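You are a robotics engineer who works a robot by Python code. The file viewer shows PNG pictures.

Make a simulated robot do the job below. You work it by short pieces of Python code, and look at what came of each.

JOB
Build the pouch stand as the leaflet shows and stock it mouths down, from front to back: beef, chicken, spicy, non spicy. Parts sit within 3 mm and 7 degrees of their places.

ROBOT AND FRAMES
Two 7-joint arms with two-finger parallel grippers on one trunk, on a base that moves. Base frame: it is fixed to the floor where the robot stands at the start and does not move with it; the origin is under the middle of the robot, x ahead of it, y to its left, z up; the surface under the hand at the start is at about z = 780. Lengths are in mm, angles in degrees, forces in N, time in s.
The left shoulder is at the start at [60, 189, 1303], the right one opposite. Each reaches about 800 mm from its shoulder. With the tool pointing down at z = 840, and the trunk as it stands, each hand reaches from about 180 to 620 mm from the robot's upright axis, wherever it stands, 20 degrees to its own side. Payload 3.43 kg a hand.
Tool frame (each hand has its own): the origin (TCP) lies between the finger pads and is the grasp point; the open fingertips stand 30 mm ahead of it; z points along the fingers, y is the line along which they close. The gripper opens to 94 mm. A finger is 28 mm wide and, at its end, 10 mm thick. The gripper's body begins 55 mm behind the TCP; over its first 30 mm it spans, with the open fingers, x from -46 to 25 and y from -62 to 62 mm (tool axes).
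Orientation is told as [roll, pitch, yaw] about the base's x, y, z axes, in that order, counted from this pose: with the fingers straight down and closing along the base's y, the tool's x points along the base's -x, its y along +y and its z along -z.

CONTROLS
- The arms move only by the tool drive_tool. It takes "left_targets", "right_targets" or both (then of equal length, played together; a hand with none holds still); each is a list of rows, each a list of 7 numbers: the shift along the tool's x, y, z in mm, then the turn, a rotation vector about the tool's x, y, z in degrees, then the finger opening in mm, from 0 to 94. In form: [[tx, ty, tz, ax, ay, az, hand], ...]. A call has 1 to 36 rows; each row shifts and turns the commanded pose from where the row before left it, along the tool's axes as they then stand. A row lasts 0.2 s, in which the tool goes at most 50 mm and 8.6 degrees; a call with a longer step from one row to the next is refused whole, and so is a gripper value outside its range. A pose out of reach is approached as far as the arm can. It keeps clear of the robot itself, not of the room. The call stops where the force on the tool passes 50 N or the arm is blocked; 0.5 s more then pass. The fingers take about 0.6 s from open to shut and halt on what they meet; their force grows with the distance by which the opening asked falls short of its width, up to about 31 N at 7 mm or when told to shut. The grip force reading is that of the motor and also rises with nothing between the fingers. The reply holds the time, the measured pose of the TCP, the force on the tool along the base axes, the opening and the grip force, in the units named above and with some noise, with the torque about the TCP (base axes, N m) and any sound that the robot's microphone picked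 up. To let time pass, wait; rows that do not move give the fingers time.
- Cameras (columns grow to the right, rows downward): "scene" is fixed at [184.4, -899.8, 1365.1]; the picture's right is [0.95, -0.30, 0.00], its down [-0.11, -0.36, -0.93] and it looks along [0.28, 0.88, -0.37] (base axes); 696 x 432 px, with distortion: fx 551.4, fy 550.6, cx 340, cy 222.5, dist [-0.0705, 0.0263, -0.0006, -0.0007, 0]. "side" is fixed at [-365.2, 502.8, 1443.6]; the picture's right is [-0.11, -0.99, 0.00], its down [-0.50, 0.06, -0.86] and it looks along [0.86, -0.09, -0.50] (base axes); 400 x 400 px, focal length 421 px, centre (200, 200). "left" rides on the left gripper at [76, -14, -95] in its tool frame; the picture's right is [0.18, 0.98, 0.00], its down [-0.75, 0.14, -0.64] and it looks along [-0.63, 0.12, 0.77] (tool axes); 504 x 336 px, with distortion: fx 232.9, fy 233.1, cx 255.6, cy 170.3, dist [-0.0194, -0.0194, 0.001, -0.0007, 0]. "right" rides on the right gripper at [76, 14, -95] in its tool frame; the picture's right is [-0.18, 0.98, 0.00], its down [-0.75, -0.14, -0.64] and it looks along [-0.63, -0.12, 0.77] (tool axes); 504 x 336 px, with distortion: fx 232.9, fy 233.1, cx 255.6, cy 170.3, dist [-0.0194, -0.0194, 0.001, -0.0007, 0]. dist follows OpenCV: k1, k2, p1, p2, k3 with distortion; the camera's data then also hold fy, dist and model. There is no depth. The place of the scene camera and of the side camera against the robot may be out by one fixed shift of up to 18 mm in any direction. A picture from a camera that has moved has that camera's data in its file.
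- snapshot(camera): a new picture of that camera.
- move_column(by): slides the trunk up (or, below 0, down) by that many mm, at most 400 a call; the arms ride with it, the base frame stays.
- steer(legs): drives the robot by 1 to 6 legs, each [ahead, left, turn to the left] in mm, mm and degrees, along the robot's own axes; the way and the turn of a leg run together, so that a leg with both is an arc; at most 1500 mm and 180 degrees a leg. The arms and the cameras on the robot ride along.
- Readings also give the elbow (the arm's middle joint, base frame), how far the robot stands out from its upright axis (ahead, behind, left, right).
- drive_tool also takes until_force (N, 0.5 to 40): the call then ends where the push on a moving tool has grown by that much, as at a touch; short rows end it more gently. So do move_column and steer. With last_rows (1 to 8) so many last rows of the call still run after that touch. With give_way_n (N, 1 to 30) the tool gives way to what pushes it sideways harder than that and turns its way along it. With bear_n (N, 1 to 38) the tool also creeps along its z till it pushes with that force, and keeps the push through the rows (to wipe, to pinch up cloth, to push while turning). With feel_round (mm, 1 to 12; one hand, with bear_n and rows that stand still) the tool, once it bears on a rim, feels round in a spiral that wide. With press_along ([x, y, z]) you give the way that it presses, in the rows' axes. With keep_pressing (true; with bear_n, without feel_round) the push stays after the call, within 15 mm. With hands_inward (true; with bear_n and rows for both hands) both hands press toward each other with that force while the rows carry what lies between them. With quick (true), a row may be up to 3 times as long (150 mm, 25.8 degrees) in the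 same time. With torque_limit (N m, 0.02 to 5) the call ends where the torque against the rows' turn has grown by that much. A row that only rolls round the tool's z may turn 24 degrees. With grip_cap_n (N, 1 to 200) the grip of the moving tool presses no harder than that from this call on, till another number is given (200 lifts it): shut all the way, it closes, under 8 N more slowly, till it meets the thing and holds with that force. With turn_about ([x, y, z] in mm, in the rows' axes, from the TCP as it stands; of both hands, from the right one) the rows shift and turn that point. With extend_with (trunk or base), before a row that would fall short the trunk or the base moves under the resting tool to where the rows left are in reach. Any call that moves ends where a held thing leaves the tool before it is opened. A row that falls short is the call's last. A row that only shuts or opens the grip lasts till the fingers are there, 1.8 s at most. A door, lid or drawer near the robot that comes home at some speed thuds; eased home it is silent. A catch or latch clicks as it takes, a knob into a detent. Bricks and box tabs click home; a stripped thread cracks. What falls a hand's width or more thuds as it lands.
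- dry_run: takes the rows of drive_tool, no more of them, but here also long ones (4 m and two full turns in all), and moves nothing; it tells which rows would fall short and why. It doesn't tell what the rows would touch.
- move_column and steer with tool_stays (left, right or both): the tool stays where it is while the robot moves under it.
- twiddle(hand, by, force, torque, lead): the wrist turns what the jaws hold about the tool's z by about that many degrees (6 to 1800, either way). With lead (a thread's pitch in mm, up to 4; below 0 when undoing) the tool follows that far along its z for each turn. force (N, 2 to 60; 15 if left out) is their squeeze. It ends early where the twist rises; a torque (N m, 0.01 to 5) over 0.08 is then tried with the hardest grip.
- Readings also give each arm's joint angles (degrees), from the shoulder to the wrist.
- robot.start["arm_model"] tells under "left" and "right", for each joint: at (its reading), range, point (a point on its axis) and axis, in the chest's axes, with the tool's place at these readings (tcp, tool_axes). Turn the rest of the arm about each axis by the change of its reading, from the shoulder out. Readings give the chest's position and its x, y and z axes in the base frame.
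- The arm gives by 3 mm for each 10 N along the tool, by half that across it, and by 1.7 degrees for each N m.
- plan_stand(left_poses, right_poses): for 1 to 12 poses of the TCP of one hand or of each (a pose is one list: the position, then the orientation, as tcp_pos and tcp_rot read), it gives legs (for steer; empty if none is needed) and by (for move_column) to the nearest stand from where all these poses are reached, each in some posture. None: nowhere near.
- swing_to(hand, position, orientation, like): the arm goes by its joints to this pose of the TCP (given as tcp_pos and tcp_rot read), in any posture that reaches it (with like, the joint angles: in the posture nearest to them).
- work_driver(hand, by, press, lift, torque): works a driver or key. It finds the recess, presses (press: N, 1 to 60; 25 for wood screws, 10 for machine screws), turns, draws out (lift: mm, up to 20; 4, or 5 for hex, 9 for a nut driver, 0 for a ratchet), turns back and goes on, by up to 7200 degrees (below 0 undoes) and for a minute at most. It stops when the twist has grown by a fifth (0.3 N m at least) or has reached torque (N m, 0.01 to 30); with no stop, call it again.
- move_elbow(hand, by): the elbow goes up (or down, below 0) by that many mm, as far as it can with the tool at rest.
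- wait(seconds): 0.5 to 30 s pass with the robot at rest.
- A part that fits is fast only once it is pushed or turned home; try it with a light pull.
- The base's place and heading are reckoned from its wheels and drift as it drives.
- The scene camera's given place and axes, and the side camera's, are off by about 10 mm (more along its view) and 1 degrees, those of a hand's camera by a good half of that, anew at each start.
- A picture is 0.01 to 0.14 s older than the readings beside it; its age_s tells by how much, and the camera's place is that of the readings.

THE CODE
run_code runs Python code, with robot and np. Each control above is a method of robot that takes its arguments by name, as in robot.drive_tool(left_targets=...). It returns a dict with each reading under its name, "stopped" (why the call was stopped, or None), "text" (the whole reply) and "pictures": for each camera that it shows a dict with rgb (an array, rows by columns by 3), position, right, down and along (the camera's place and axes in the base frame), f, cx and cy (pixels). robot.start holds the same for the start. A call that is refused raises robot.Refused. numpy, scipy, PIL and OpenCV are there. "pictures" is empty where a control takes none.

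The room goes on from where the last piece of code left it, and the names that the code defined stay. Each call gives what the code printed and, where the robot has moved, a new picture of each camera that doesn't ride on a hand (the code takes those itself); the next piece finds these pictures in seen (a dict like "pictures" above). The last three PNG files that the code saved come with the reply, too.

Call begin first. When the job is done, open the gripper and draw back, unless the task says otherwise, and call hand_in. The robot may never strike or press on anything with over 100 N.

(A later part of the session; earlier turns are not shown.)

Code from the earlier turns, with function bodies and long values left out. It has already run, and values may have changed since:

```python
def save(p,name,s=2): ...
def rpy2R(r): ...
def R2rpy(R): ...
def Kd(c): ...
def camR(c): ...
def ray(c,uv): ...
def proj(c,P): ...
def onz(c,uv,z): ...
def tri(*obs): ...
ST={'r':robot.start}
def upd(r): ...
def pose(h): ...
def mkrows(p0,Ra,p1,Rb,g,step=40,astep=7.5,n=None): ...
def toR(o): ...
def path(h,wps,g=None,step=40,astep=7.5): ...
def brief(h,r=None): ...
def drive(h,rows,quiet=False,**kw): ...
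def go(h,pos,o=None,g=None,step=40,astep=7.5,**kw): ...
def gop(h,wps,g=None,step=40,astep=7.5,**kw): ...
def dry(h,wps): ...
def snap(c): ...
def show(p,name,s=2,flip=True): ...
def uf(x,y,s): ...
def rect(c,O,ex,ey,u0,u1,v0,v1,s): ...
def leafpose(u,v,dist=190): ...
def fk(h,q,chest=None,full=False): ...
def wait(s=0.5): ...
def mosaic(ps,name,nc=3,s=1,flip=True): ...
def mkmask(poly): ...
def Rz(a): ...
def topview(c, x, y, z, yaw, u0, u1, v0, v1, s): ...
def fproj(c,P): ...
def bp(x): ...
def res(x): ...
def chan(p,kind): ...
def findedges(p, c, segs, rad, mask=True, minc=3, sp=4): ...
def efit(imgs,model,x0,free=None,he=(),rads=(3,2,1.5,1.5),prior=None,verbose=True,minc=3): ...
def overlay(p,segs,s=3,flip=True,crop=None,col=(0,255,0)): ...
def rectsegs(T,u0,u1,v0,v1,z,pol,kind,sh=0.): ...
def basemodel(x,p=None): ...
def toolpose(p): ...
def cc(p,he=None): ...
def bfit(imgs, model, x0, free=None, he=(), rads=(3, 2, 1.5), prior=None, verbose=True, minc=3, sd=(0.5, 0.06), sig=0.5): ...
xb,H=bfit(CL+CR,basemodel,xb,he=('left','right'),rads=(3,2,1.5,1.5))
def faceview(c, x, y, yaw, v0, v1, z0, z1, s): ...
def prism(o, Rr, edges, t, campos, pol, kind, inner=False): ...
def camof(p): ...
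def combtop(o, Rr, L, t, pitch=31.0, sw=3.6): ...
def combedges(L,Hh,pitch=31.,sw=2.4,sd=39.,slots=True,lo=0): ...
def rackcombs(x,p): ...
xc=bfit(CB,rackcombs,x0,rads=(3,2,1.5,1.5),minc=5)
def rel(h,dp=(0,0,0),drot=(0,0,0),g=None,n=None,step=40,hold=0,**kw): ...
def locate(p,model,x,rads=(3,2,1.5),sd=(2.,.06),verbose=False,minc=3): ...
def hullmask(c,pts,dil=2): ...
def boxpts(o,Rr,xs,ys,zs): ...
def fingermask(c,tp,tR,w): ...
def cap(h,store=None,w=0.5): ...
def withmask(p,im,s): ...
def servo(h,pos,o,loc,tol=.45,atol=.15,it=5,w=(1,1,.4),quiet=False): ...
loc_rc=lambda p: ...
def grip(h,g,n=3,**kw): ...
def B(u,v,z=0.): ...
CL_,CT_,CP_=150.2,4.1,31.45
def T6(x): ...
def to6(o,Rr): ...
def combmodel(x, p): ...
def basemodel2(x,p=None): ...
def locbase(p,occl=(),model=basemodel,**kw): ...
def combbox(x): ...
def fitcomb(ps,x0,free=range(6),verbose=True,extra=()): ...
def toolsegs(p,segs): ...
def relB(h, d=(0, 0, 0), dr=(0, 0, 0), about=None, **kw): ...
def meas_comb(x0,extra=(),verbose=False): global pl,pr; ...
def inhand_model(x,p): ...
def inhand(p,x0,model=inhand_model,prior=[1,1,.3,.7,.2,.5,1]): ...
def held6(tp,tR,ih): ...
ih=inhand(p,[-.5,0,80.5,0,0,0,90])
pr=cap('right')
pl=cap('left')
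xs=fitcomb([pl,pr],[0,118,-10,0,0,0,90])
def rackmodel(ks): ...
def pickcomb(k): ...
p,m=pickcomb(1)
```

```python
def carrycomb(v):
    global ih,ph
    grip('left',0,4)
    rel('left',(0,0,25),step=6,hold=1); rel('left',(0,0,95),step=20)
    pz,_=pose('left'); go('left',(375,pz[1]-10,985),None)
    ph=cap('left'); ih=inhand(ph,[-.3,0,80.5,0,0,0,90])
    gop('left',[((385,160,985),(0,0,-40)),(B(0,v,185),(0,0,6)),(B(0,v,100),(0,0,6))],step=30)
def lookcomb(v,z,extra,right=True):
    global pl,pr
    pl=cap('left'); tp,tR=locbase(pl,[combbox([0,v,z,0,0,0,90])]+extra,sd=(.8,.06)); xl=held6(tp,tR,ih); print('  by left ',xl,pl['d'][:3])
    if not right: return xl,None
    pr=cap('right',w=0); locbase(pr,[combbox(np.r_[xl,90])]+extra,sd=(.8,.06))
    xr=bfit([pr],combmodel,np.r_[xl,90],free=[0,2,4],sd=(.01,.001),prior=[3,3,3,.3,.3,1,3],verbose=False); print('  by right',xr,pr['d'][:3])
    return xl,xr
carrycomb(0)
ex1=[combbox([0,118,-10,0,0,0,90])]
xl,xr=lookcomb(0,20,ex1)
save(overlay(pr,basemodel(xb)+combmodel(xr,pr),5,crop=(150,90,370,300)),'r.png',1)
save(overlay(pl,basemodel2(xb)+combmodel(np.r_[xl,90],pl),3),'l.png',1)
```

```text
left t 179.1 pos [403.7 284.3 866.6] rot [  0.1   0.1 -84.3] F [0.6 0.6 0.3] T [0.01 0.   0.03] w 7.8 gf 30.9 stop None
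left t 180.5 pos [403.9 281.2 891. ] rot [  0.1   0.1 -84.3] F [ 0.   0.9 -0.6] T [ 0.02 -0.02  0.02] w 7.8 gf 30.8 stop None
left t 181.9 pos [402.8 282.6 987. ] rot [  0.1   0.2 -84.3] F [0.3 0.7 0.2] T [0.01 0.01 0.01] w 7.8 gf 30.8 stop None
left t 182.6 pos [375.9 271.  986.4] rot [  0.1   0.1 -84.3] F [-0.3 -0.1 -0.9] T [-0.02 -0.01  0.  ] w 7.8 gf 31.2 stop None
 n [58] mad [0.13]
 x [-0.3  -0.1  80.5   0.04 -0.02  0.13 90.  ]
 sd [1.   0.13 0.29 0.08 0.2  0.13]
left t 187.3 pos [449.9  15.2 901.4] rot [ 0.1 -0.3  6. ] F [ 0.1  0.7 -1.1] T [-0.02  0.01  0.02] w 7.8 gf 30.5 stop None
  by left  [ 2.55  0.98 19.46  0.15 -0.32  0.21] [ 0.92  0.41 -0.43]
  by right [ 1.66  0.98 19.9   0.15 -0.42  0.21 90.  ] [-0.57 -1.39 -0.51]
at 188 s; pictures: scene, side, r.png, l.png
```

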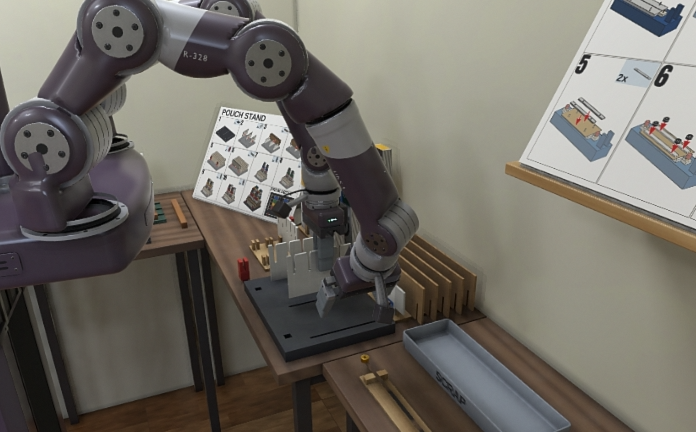

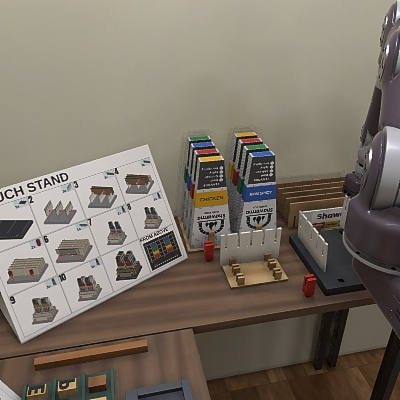

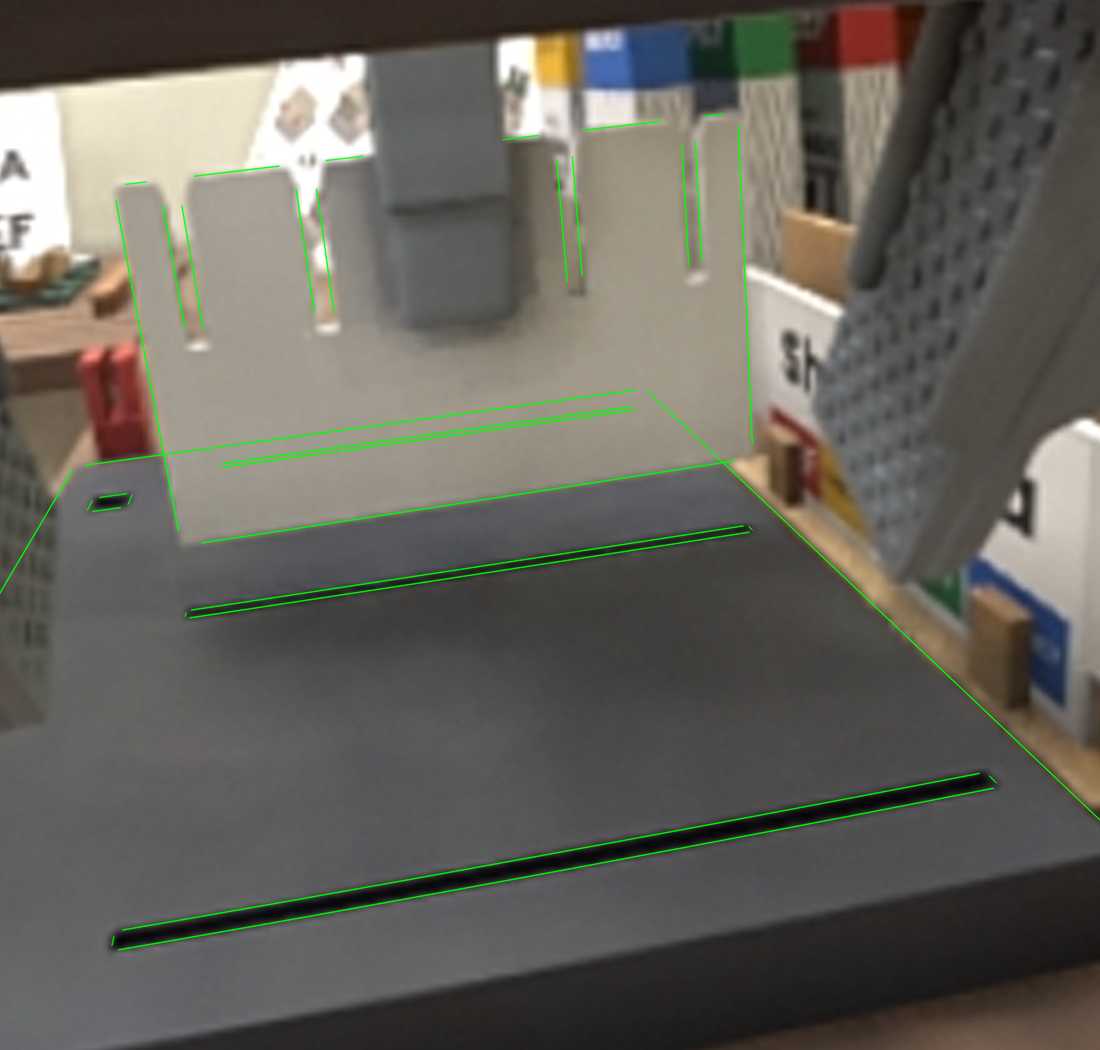

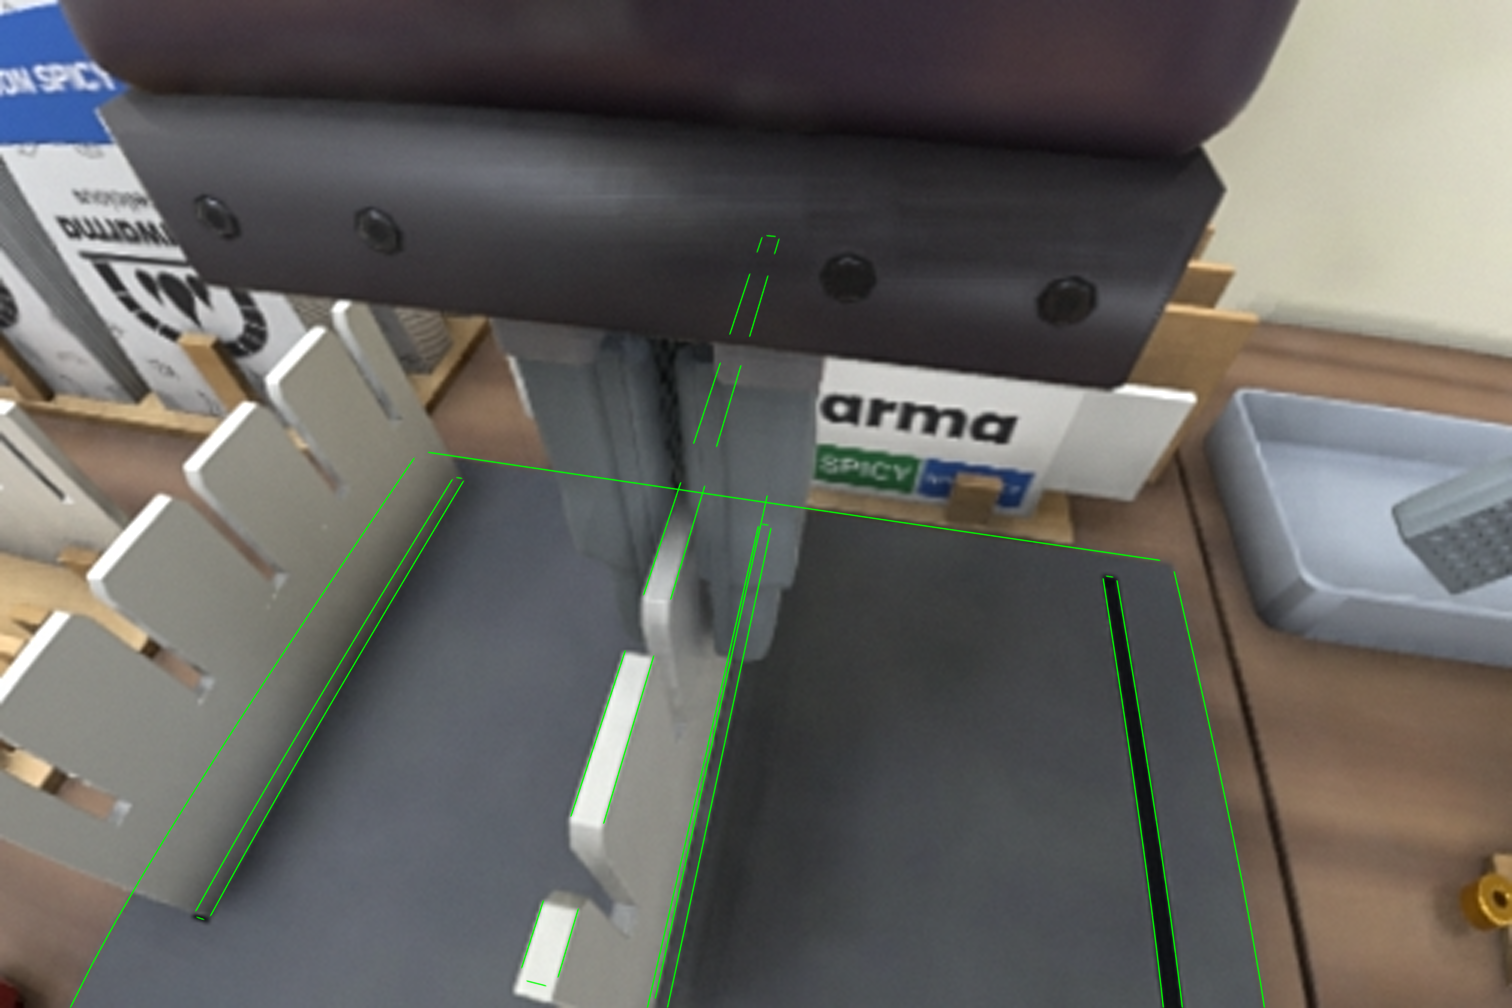

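```python
ih[0]=0.6
def aligncomb(v,xl,xr,extra,right=True,it=5):
    for i in range(it):
        u=xr[0] if xr is not None else xl[0]; e=np.array([-u,v-xl[1],3-xl[2]]); er=-xl[3:6].copy()
        if i>0 and abs(e[0])<.55 and abs(e[1])<.3 and abs(er[2])<.22: break
        k=1 if i==0 else .8
        if i>0: er[:2]=0; e[2]=0
        if abs(er[2])<.12: er[2]=0
        relB('left',e*k,er*k,about=T6(xl)[0],step=6,quiet=True)
        xl,xr=lookcomb(v,3,extra,right)
    return xl,xr
xl,xr=aligncomb(0,xl,xr,ex1)
```

```text
by left  [ 0.42 -0.73  2.38 -0.29  0.07  0.19] [0.99 0.19 0.35]
  by right [-0.29 -0.73  2.65 -0.29 -0.11  0.19 90.  ] [-0.56 -1.43 -0.5 ]
  by left  [ 0.74 -0.1   2.5  -0.28  0.06  0.19] [0.88 0.43 0.02]
  by right [ 0.05 -0.1   2.67 -0.28 -0.16  0.19 90.  ] [-0.51 -1.45 -0.44]
at 190 s; pictures: scene, side
```

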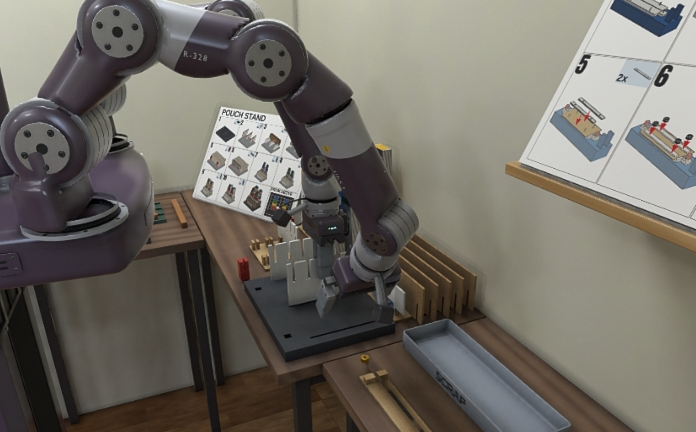

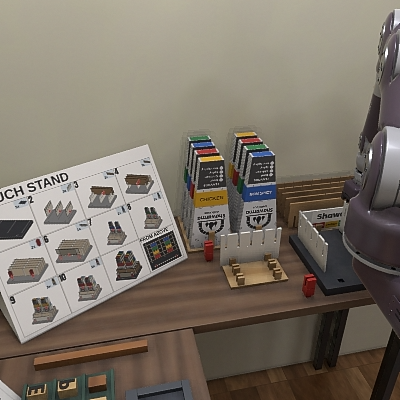

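```python
relB('left',(0,0,-17),step=2,until_force=6)
xl,xr=lookcomb(0,0,ex1,False)
```

```text
left t 192.6 pos [448.8  14.8 871.1] rot [-0.3  0.   6. ] F [0.1 0.7 0.2] T [ 0.02  0.01 -0.03] w 7.8 gf 30.7 stop stopped in row 9 (left hand): the force on the tool changed by as much as was asked; the commanded pose now lies on the row's line, as far along as the tool got
  by left  [  0.53   0.   -10.14  -0.3    0.05   0.19] [ 0.94  0.11 -0.15]
at 193 s; pictures: scene, side
```

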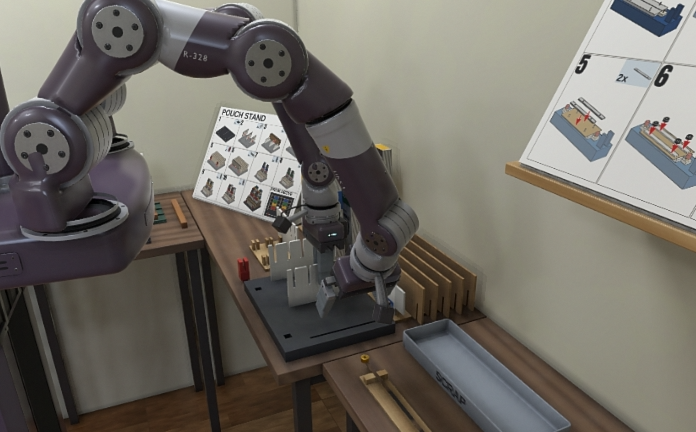

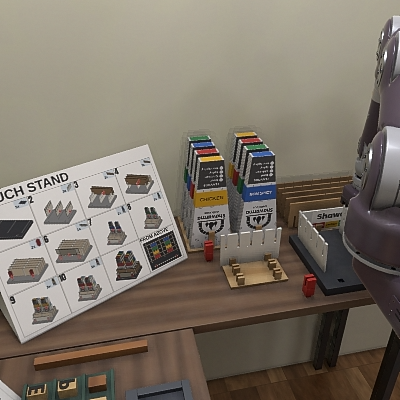

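```python
grip('left',20,4); relB('left',(0,0,60),step=15)
relB('right',(0,-110,10))
def pickcomb(k):
    c=xc[3*k:3*k+2]; m=rackmodel(range(k,3)); loc=lambda p:locate(p,m,xc,sd=(1.,.06))
    pz,_=pose('left')
    gop('left',[((pz[0],pz[1],975),None),((395,150,975),(0,0,-50)),((395,c[1]-4,960),(0,0,-84)),((c[0]-6,c[1],922),None)],g=16,step=30)
    servo('left',(*c,922),(0,0,-84),loc,tol=.7,atol=.35,it=3)
    r=rel('left',(0,0,-55),step=15,until_force=6); assert not r['stopped']
    p,e,er=servo('left',(*c,867),(0,0,-84),loc,tol=.6,atol=.35,it=3)
    return p,m
p,m=pickcomb(2); save(overlay(p,m(xc,p),2),'l.png',1)
```

```text
left t 194.3 pos [449.   14.9 871.2] rot [-0.3  0.3  6. ] F [-0.1  0.3  0.3] T [0.04 0.   0.01] w 20.4 gf 0.1 stop None
left t 195.6 pos [448.6  14.4 931.2] rot [-0.4  0.1  6. ] F [ 1.1  0.  -0.5] T [-0.02 -0.01  0.01] w 20.4 gf 0.0 stop None
right t 196.7 pos [ 462.  -265.6  910.6] rot [  0.  -34.8  96. ] F [0.3 0.4 0. ] T [-0.01  0.   -0.01] w 94.0 gf 0.1 stop None
left t 201.3 pos [434.6 285.5 923.5] rot [  0.1   0.1 -84.2] F [ 0.  -0.8 -0.2] T [ 0.03 -0.02  0.05] w 16.5 gf 0.1 stop None
  err [ 3.63  0.27 -1.31] [-0.14  0.05  0.2 ]
  err [0.11 0.93 0.53] [-0.14  0.03  0.21]
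  err [ 0.83 -1.77 -0.54] [ 0.19 -0.1  -0.14]
  err [ 0.25 -0.72 -0.45] [ 0.2  -0.11 -0.11]
left t 208.1 pos [437.  287.  866.7] rot [ -0.1  -0.2 -83.9] F [ 0.3 -0.1 -0.4] T [ 0.   -0.02  0.  ] w 16.5 gf 0.1 stop None
  err [ 0.47  0.45 -1.42] [ 0.18 -0.1  -0.1 ]
at 209 s; pictures: scene, side, l.png
```

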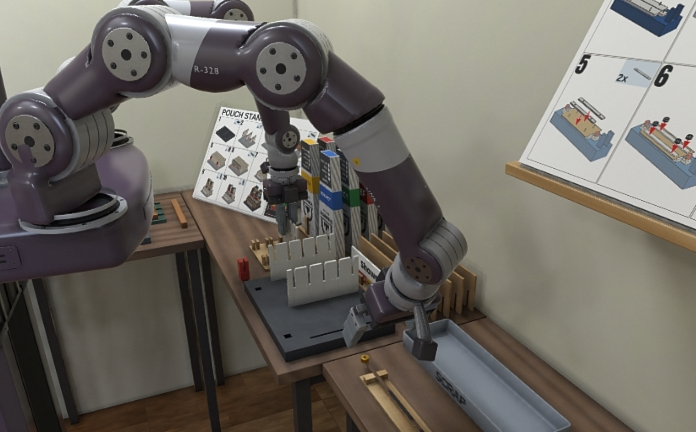

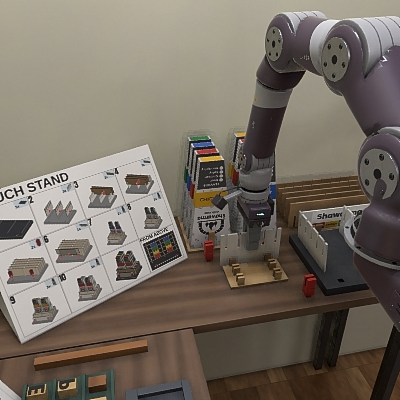

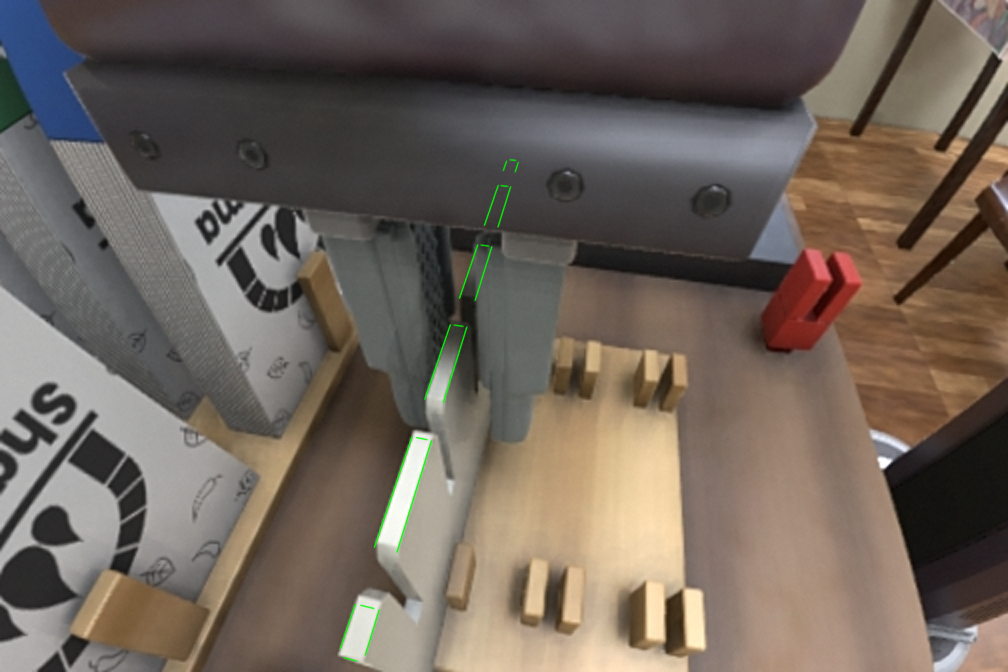

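```python
carrycomb(-118); ih[0]=0.6
ex2=ex1+[combbox([0,0,-10,0,0,0,90])]
xl,xr=lookcomb(-118,20,ex2)
save(overlay(pr,basemodel(xb)+combmodel(xr,pr),5,crop=(150,90,370,300)),'r.png',1)
save(overlay(pl,basemodel2(xb)+combmodel(np.r_[xl,90],pl),3),'l.png',1)
```

```text
left t 209.8 pos [436.8 287.  867. ] rot [ -0.1  -0.1 -83.9] F [-0.5  0.6  0.7] T [ 0.01  0.03 -0.02] w 7.2 gf 30.8 stop None
left t 211.1 pos [438.4 286.5 892.1] rot [ -0.2  -0.1 -83.9] F [-0.4  0.   0.4] T [ 0.01 -0.01  0.  ] w 7.2 gf 30.7 stop None
left t 212.6 pos [438.4 287.  987.4] rot [ -0.2  -0.1 -83.9] F [-0.4  0.2 -0.1] T [0.01 0.   0.01] w 7.2 gf 30.5 stop None
left t 213.4 pos [375.9 276.6 984.1] rot [ -0.1  -0.1 -83.9] F [ 0.   0.3 -0.2] T [0.03 0.03 0.02] w 7.2 gf 31.0 stop None
 n [61] mad [0.1]
 x [ 0.13 -0.21 80.49 -0.03 -0.03  0.1  90.  ]
 sd [0.32 0.12 0.29 0.08 0.19 0.13]
left t 218.6 pos [ 461.1 -103.5  900.9] rot [ 0.2 -0.3  6. ] F [ 0.2 -0.3  0.5] T [0. 0. 0.] w 7.2 gf 31.5 stop None
  by left  [  -0.53 -118.26   19.8     0.19   -0.31    0.06] [0.52 0.05 0.06]
  by right [  -0.55 -118.26   20.34    0.19   -0.41    0.06   90.  ] [-0.62 -1.06 -0.58]
at 219 s; pictures: scene, side, r.png, l.png
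```

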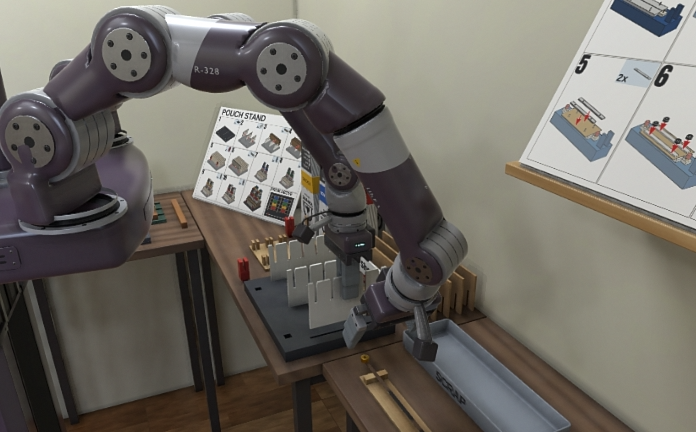

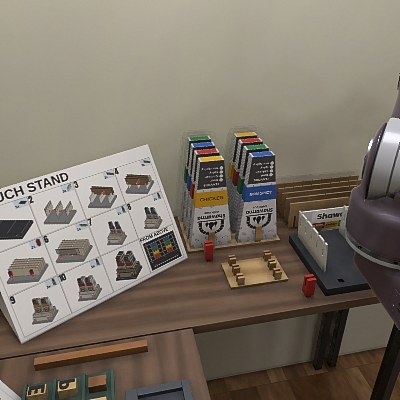

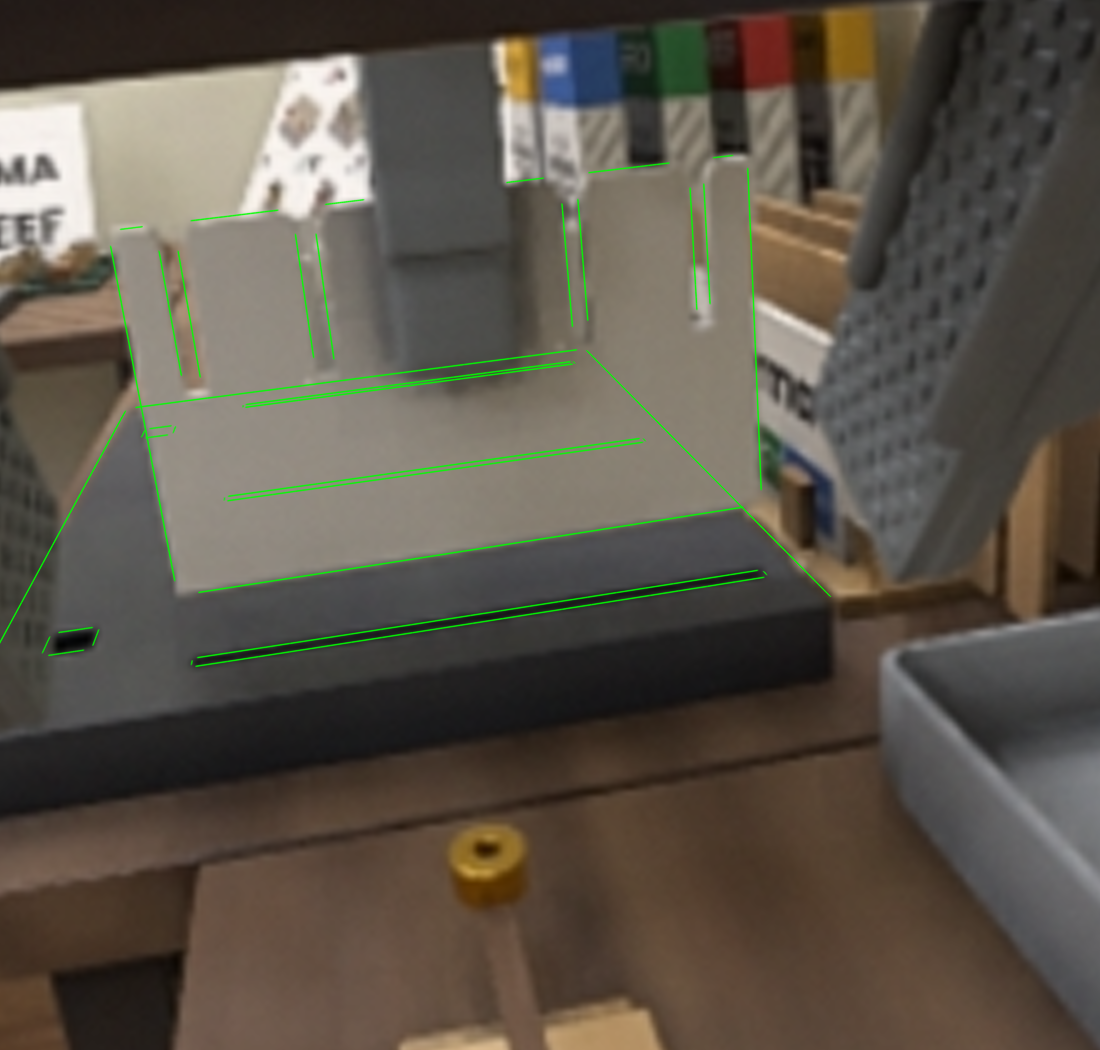

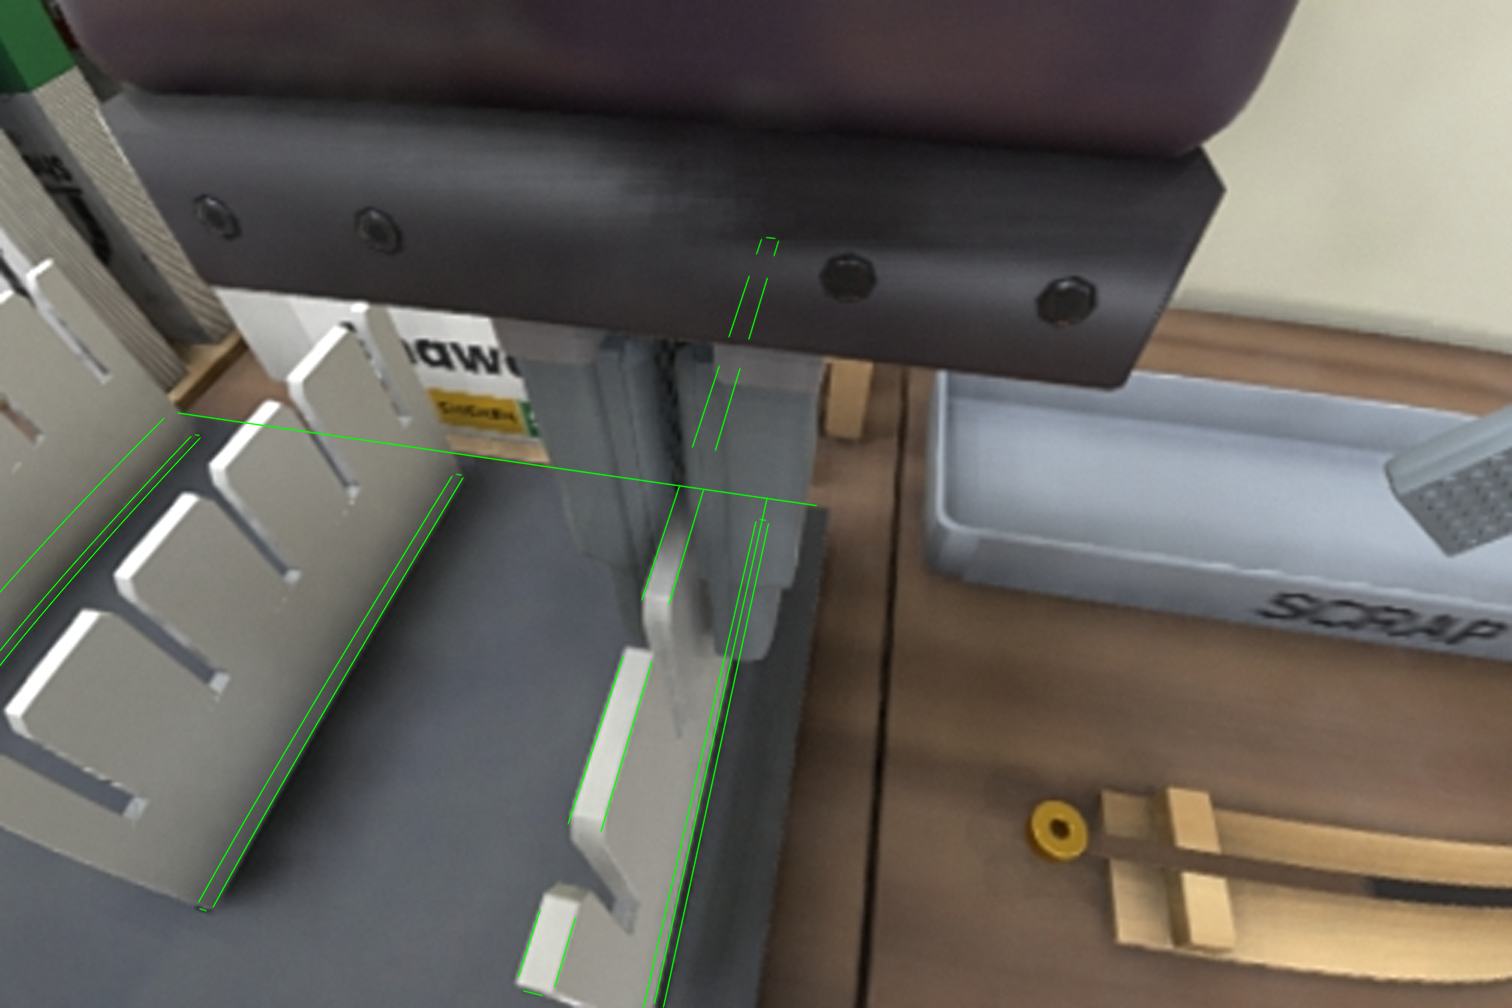

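```python
def basemodel(x,p=None):
    x0,y0,z0,yaw,Ls,Ws,S,uh,vh,hh,uf_,ub,vw=x; T=(np.array([x0,y0,z0]),Rz(yaw)); sg=[]
    for v in(-S,0,S):
        r=rectsegs(T,-Ls,Ls,v-Ws,v+Ws,0,-1,'g',1.2)
        vis=lambda c,v=v,T=T: abs((T[1].T@(c['position']-T[0]))[1]-v)>0.25*(c['position'][2]-T[0][2]) and v not in FILLED
        sg+=[q+(vis,) for q in r]
    for v in(-vh,vh): sg+=rectsegs(T,uh-hh,uh+hh,v-hh,v+hh,0,-1,'g',2)
    r=rectsegs(T,uf_,ub,-vw,vw,0,-1,'rb',4)
    sg+=[q+((lambda c,q=q:(c['position']-q[0])@q[2]>-4),) for q in r]
    return sg
FILLED=[xb[6],0]
def locbase(p,occl=(),model=None,**kw):
    m0=p['mask']; m=m0.copy()
    for pts in occl: m|=hullmask(cc(p),pts,1)
    p['mask']=m; r=locate(p,model or basemodel,xb,**kw); p['mask']=m0; return r
xl,xr=lookcomb(-118,20,ex2)
xl,xr=aligncomb(-118,xl,xr,ex2)
```

```text
by left  [  -0.77 -117.26   20.08    0.2    -0.31    0.08] [0.18 1.01 0.24]
  by right [  -0.5  -117.26   19.92    0.2    -0.4     0.08   90.  ] [-0.57 -1.07 -0.55]
  by left  [  -0.59 -118.81    3.29   -0.19   -0.05    0.09] [ 0.75 -0.57  0.62]
  by right [   0.23 -118.81    3.63   -0.19   -0.01    0.09   90.  ] [-0.83 -0.18  0.08]
  by left  [   0.2  -118.13    2.5    -0.18   -0.03    0.11] [0.23 0.87 0.29]
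  by right [   0.15 -118.13    3.24   -0.18    0.05    0.11   90.  ] [-0.89 -0.32 -0.01]
at 222 s; pictures: scene, side
```

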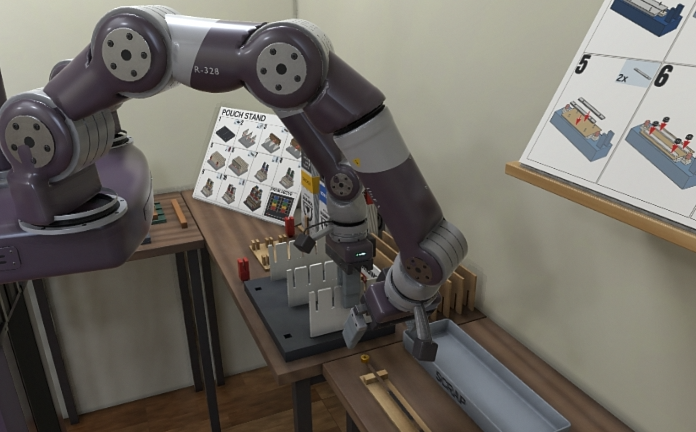

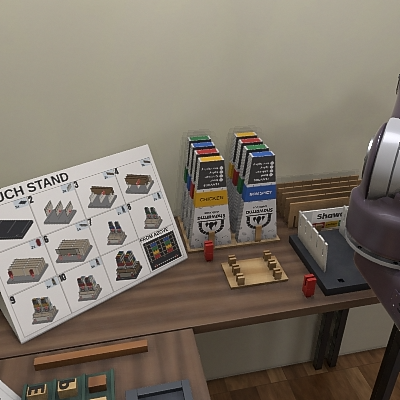

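```python
relB('left',(0,0,-17),step=2,until_force=6)
xl,xr=lookcomb(-118,0,ex2,False)
```

```text
left t 224.5 pos [ 461.8 -102.6  872.2] rot [-0.1  0.1  6. ] F [-1.2  0.5  0.7] T [-0.01  0.   -0.03] w 7.2 gf 30.7 stop stopped in row 9 (left hand): the force on the tool changed by as much as was asked; the commanded pose now lies on the row's line, as far along as the tool got
  by left  [  -0.25 -117.82   -8.54   -0.08    0.1     0.11] [ 0.6  -0.01  0.57]
at 225 s; pictures: scene, side
```

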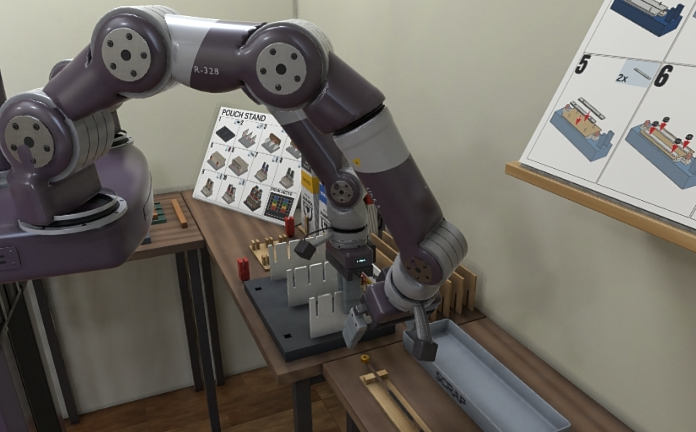

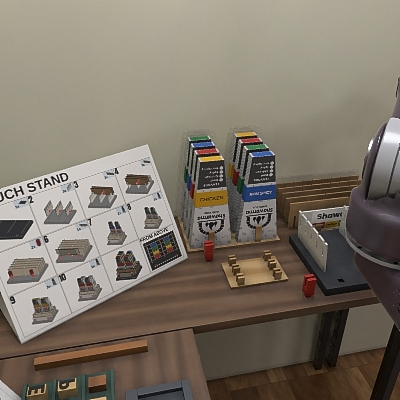

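```python
grip('left',20,4); relB('left',(0,0,60),step=15); FILLED=[xb[6],0,-xb[6]]
pz,_=pose('right')
gop('right',[(pz+[0,-20,80],None),((380,-330,1050),(0,0,30))])
CS=[]
for pos,o in [(B(-10,-90,170),(0,0,6)),(B(-40,20,230),(0,0,6)),(B(-20,60,170),(0,0,6)),(B(-110,20,170),(0,0,6))]:
    go('left',pos,o,g=94,quiet=True); cap('left',CS)
def standcombs(x,p):
    sg=[]
    for k in range(3):
        o,Rr=T6([x[4*k],x[4*k+1],x[4*k+2],0,0,x[4*k+3]]); sg+=combtop(o,Rr,CL_,CT_,CP_,4.8)
    return sg
mosaic([overlay(p,standcombs([0,118,80,0,0,0,80,0,0,-118,80,0],p),2) for p in CS],'m.png',2)
```

```text
left t 226.2 pos [ 461.5 -102.5  871.9] rot [0.  0.2 6. ] F [ 0.   1.5 -0.5] T [ 0.02  0.01 -0.01] w 20.4 gf 0.0 stop None
left t 227.5 pos [ 461.2 -102.8  930.8] rot [-0.1  0.1  6. ] F [ 0.3 -0.2 -0.1] T [0.   0.05 0.01] w 20.4 gf 0.0 stop None
right t 229.0 pos [ 460.9 -276.2  953.8] rot [  0.  -34.8  96. ] F [0.1 0.5 0.2] T [0.   0.01 0.  ] w 94.0 gf 0.1 stop None
   !! right hand out of reach, approached as far as the arm can: row 2 (row 2: joint 6 at its end (1 is at the shoulder); short by 10.0 mm and 0.0 degrees)
at 236 s; pictures: scene, side
```

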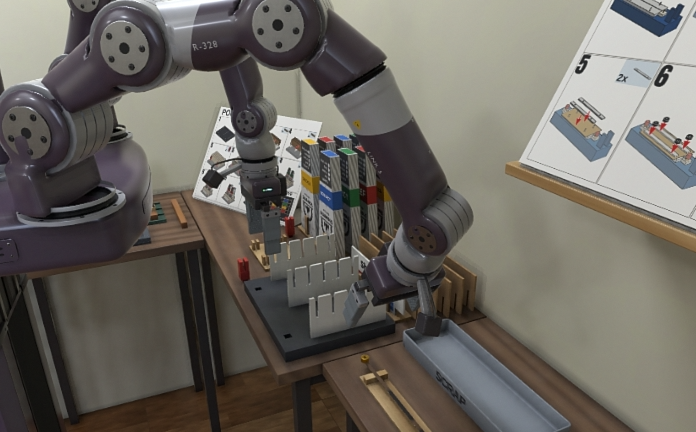

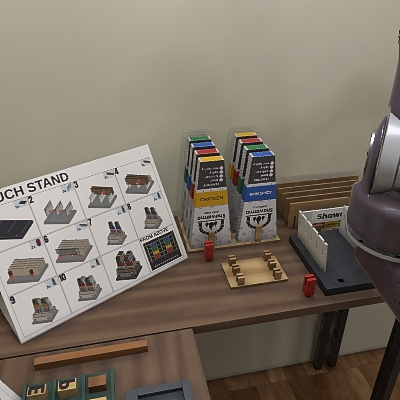

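```python
_drive=drive
class Short(Exception): pass
def drive(h,rows,quiet=False,**kw):
    r=_drive(h,rows,quiet,**kw)
    if 'out of reach' in r['text']: raise Short()
    return r
gop('right',[((430,-300,970),(0,-10,80)),((380,-330,1030),(0,0,30))]); print(ST['r']['right_joint angles'])
mosaic([overlay(p,standcombs([0,118,80,0,0,0,80,0,0,-118,80,0],p),2) for p in CS],'m2.png',2)
```

```text
right t 238.1 pos [ 378.4 -330.9 1030.6] rot [ 0.  -0.2 30.1] F [-0.1 -0.2  1. ] T [ 0.   -0.02  0.01] w 94.0 gf 0.0 stop None
[24.0, 26.3, 15.9, 113.4, 0.4, 24.2, -54.4]
at 238 s; pictures: scene, side
```

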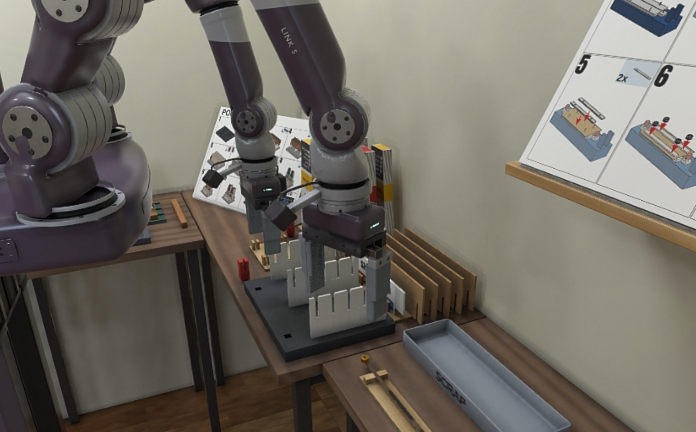

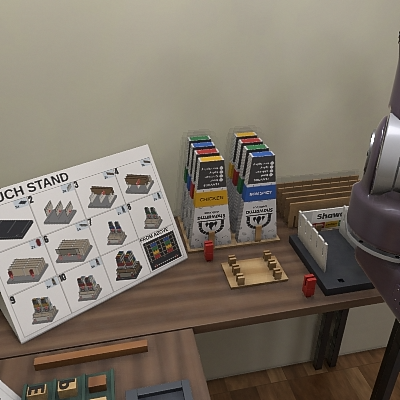

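```python
ex3=ex2+[combbox([0,-118,-10,0,0,0,90])]
for p in CS: locbase(p,ex3,sd=(.8,.06)); print(p['d'])
xs=bfit(CS,standcombs,[0,120,80,0,0,-2,80,0,0,-118,80,0],sd=(.2,.02),rads=(6,4,2,1.5),minc=8)
mosaic([overlay(p,standcombs(xs,p),2,crop=(50,100,450,336)) for p in CS],'m.png',2)
```

```text
[ 0.47  1.14 -0.22  0.01 -0.02  0.02]
[ 0.05  0.29  0.54  0.01 -0.   -0.  ]
[-0.01  0.14  0.06  0.    0.   -0.  ]
[ 1.1   0.33  0.66  0.01 -0.07  0.  ]
 n [109, 104, 124, 42] mad [0.33 0.16 0.15 0.46]
 x [   0.07  124.27   80.54   -0.05   -0.53   -0.66   80.56    0.17   -0.03 -118.31   80.4     0.09]
 sd [0.34 0.31 0.44 0.1  0.26 0.13 0.34 0.09 0.4  0.19 0.36 0.07]
at 238 s; pictures: m.png
```

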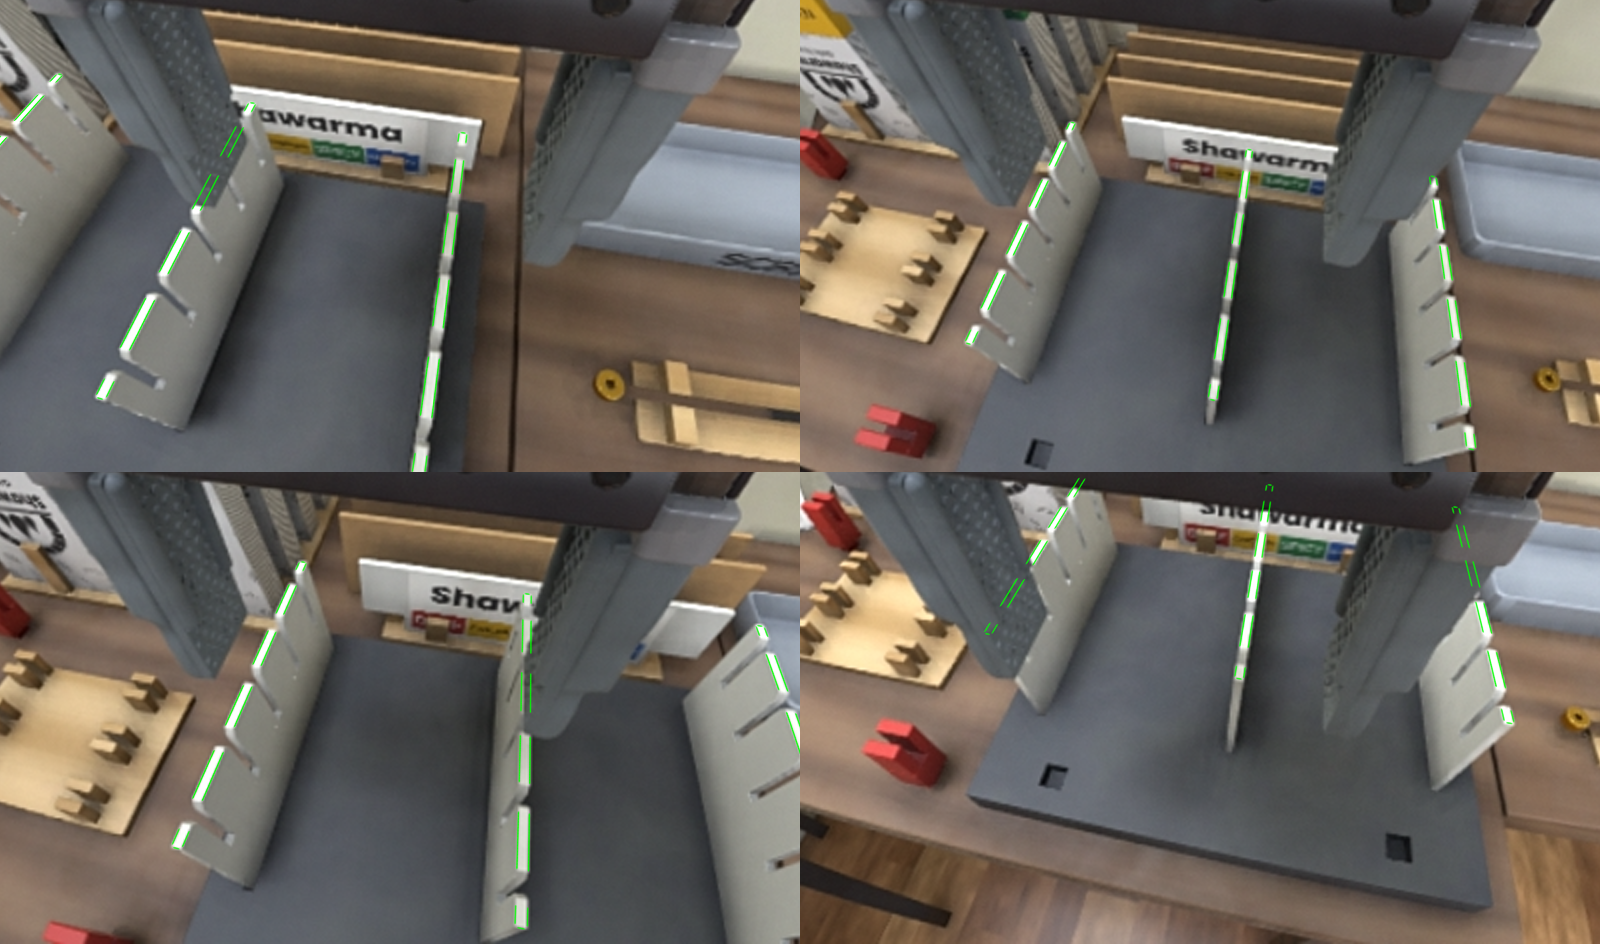

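```python
go('left',B(0,118,130),(0,0,6),g=30)
loc=lambda p:locbase(p,ex3,sd=(.8,.06))
servo('left',B(0,118,130),(0,0,6),loc,tol=.6,atol=.3,it=3)
r=relB('left',(0,0,-50),step=12,until_force=5)
servo('left',B(0,118,80),(0,0,6),loc,tol=.4,atol=.25,it=4)
drive('left',[[0,0,0,0,0,0,g] for g in (26,22,18,14,10,6,0,0,0)])
drive('left',[[0,0,0,0,0,0,g] for g in (3,6,9,12,15,18,21,21)])
relB('left',(0,0,60),step=12)
p=cap('left'); locbase(p,ex3,sd=(.8,.06))
x1=bfit([p],standcombs,[0,119,80.5,0,-.5,-.6,80.5,0.1,0,-118,80,0],free=[1,5],sd=(.01,.001),rads=(6,4,2,1.5),minc=8)
save(overlay(p,standcombs(x1,p),2),'l.png',1)
```

```text
left t 239.4 pos [436.9 130.1 931.1] rot [ 0.  -0.2  6.1] F [-1.3 -0.1  0.8] T [ 0.   -0.03 -0.03] w 29.7 gf 0.0 stop None
  err [-0.67  2.77 -0.77] [ 0.13  0.01 -0.  ]
  err [ 0.24 -0.78  0.62] [ 0.1   0.03 -0.05]
  err [ 0.68  1.61 -0.66] [ 0.16 -0.03 -0.01]
  err [0.41 0.15 0.26] [ 0.15  0.02 -0.03]
left t 246.0 pos [436.6 134.2 880.7] rot [-0.1  0.   6. ] F [-0.1  0.5 -0.5] T [-0.01 -0.01 -0.02] w 29.7 gf 0.1 stop None
  err [ 0.09 -2.89 -0.28] [ 0.08  0.02 -0.03]
  err [-0.2   0.32 -0.52] [-0.38  0.14  0.01]
  err [-0.43  0.95  0.18] [ 0.   -0.17 -0.08]
  err [-0.43  0.95  0.18] [ 0.   -0.17 -0.08]
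  err [-0.09 -0.68  0.82] [ 0.03 -0.07 -0.09]
left t 252.6 pos [436.7 132.4 879. ] rot [0.  0.  5.8] F [0.3 0.2 0.6] T [0.05 0.   0.08] w 7.1 gf 30.5 stop None
left t 254.6 pos [436.6 132.2 879.1] rot [ 0.3 -0.1  5.7] F [-0.5  0.1  0.7] T [ 0.05  0.02 -0.01] w 20.4 gf 0.1 stop None
left t 256.1 pos [434.5 133.6 940.7] rot [ 0.3 -0.1  5.7] F [-0.5 -0.3 -0.8] T [0.03 0.   0.  ] w 20.4 gf 0.1 stop None
 n [87] mad [0.08]
 x [   0.    117.59   80.5     0.     -0.5    -0.13   80.5     0.1     0.   -118.     80.      0.  ]
 sd [0.06 0.05]
at 257 s; pictures: scene, side, l.png
```

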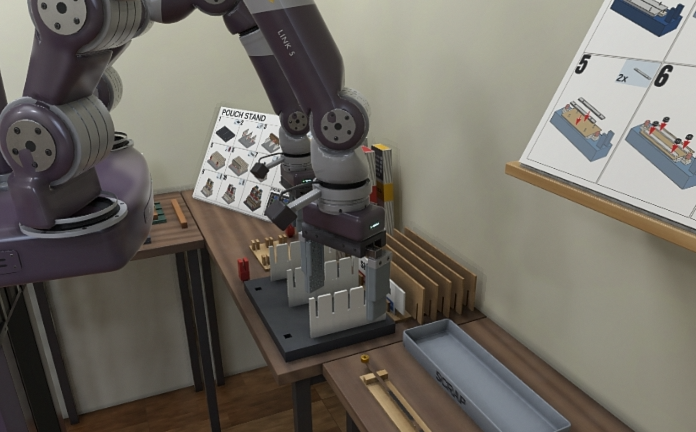

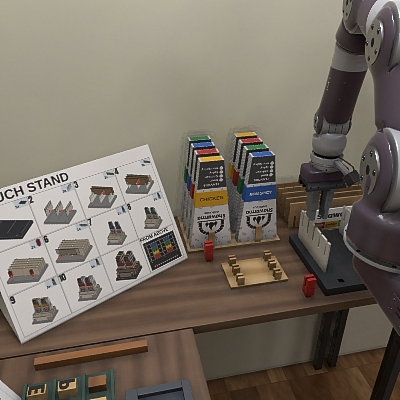

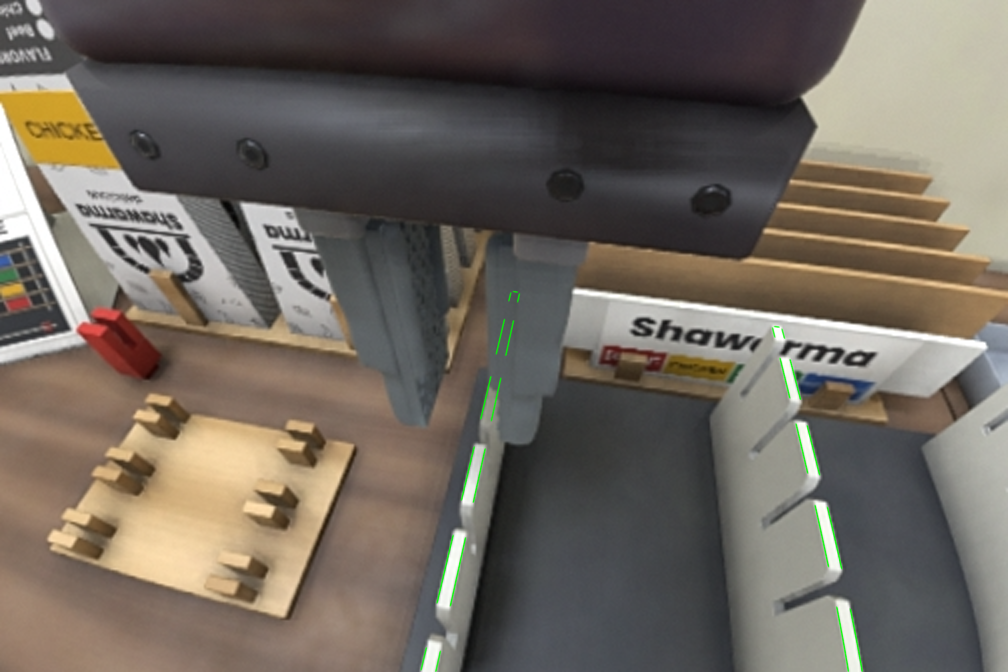

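```python
gop('left',[(B(-20,130,190),None),((330,330,1080),(0,0,0))],g=94)
CP=[]
for pos,o in [((520,-200,980),(0,-10,20)),((560,-60,980),(0,-10,6)),((570,-170,960),(0,0,80))]:
    try: go('right',pos,o)
    except Short: pass
    cap('right',CP); print(ST['r']['right_joint angles'])
show(CP[0],'a.png',2);show(CP[1],'b.png',2);show(CP[2],'c.png',2)
```

```text
left t 258.6 pos [ 331.8  331.  1078. ] rot [-0.5 -0.1  0.1] F [ 1.1 -0.5  0.2] T [0.   0.02 0.  ] w 93.9 gf 0.1 stop None
right t 260.6 pos [ 521.3 -200.9  979.5] rot [ -0.2 -10.   19.7] F [ 0.3 -0.5  0.4] T [0.   0.02 0.  ] w 94.0 gf 0.1 stop None
[3.2, 40.8, 14.0, 93.1, 9.4, 23.1, -31.3]
right t 262.5 pos [560.9 -61.  981.6] rot [ 0.3 -9.8  6.2] F [-0.7  0.7  0.7] T [ 0.01 -0.04 -0.01] w 94.0 gf 0.0 stop None
[-14.9, 49.9, 9.0, 79.8, -2.5, 31.5, 11.2]
right t 265.6 pos [ 569.8 -171.4  958.9] rot [ 0.   0.2 80.4] F [-0.2  0.2  0.8] T [-0.02  0.01  0.02] w 94.0 gf 0.0 stop None
[-2.1, 57.7, 7.0, 70.3, -0.3, 45.0, -78.0]
at 266 s; pictures: scene, side, a.png, b.png, c.png
```

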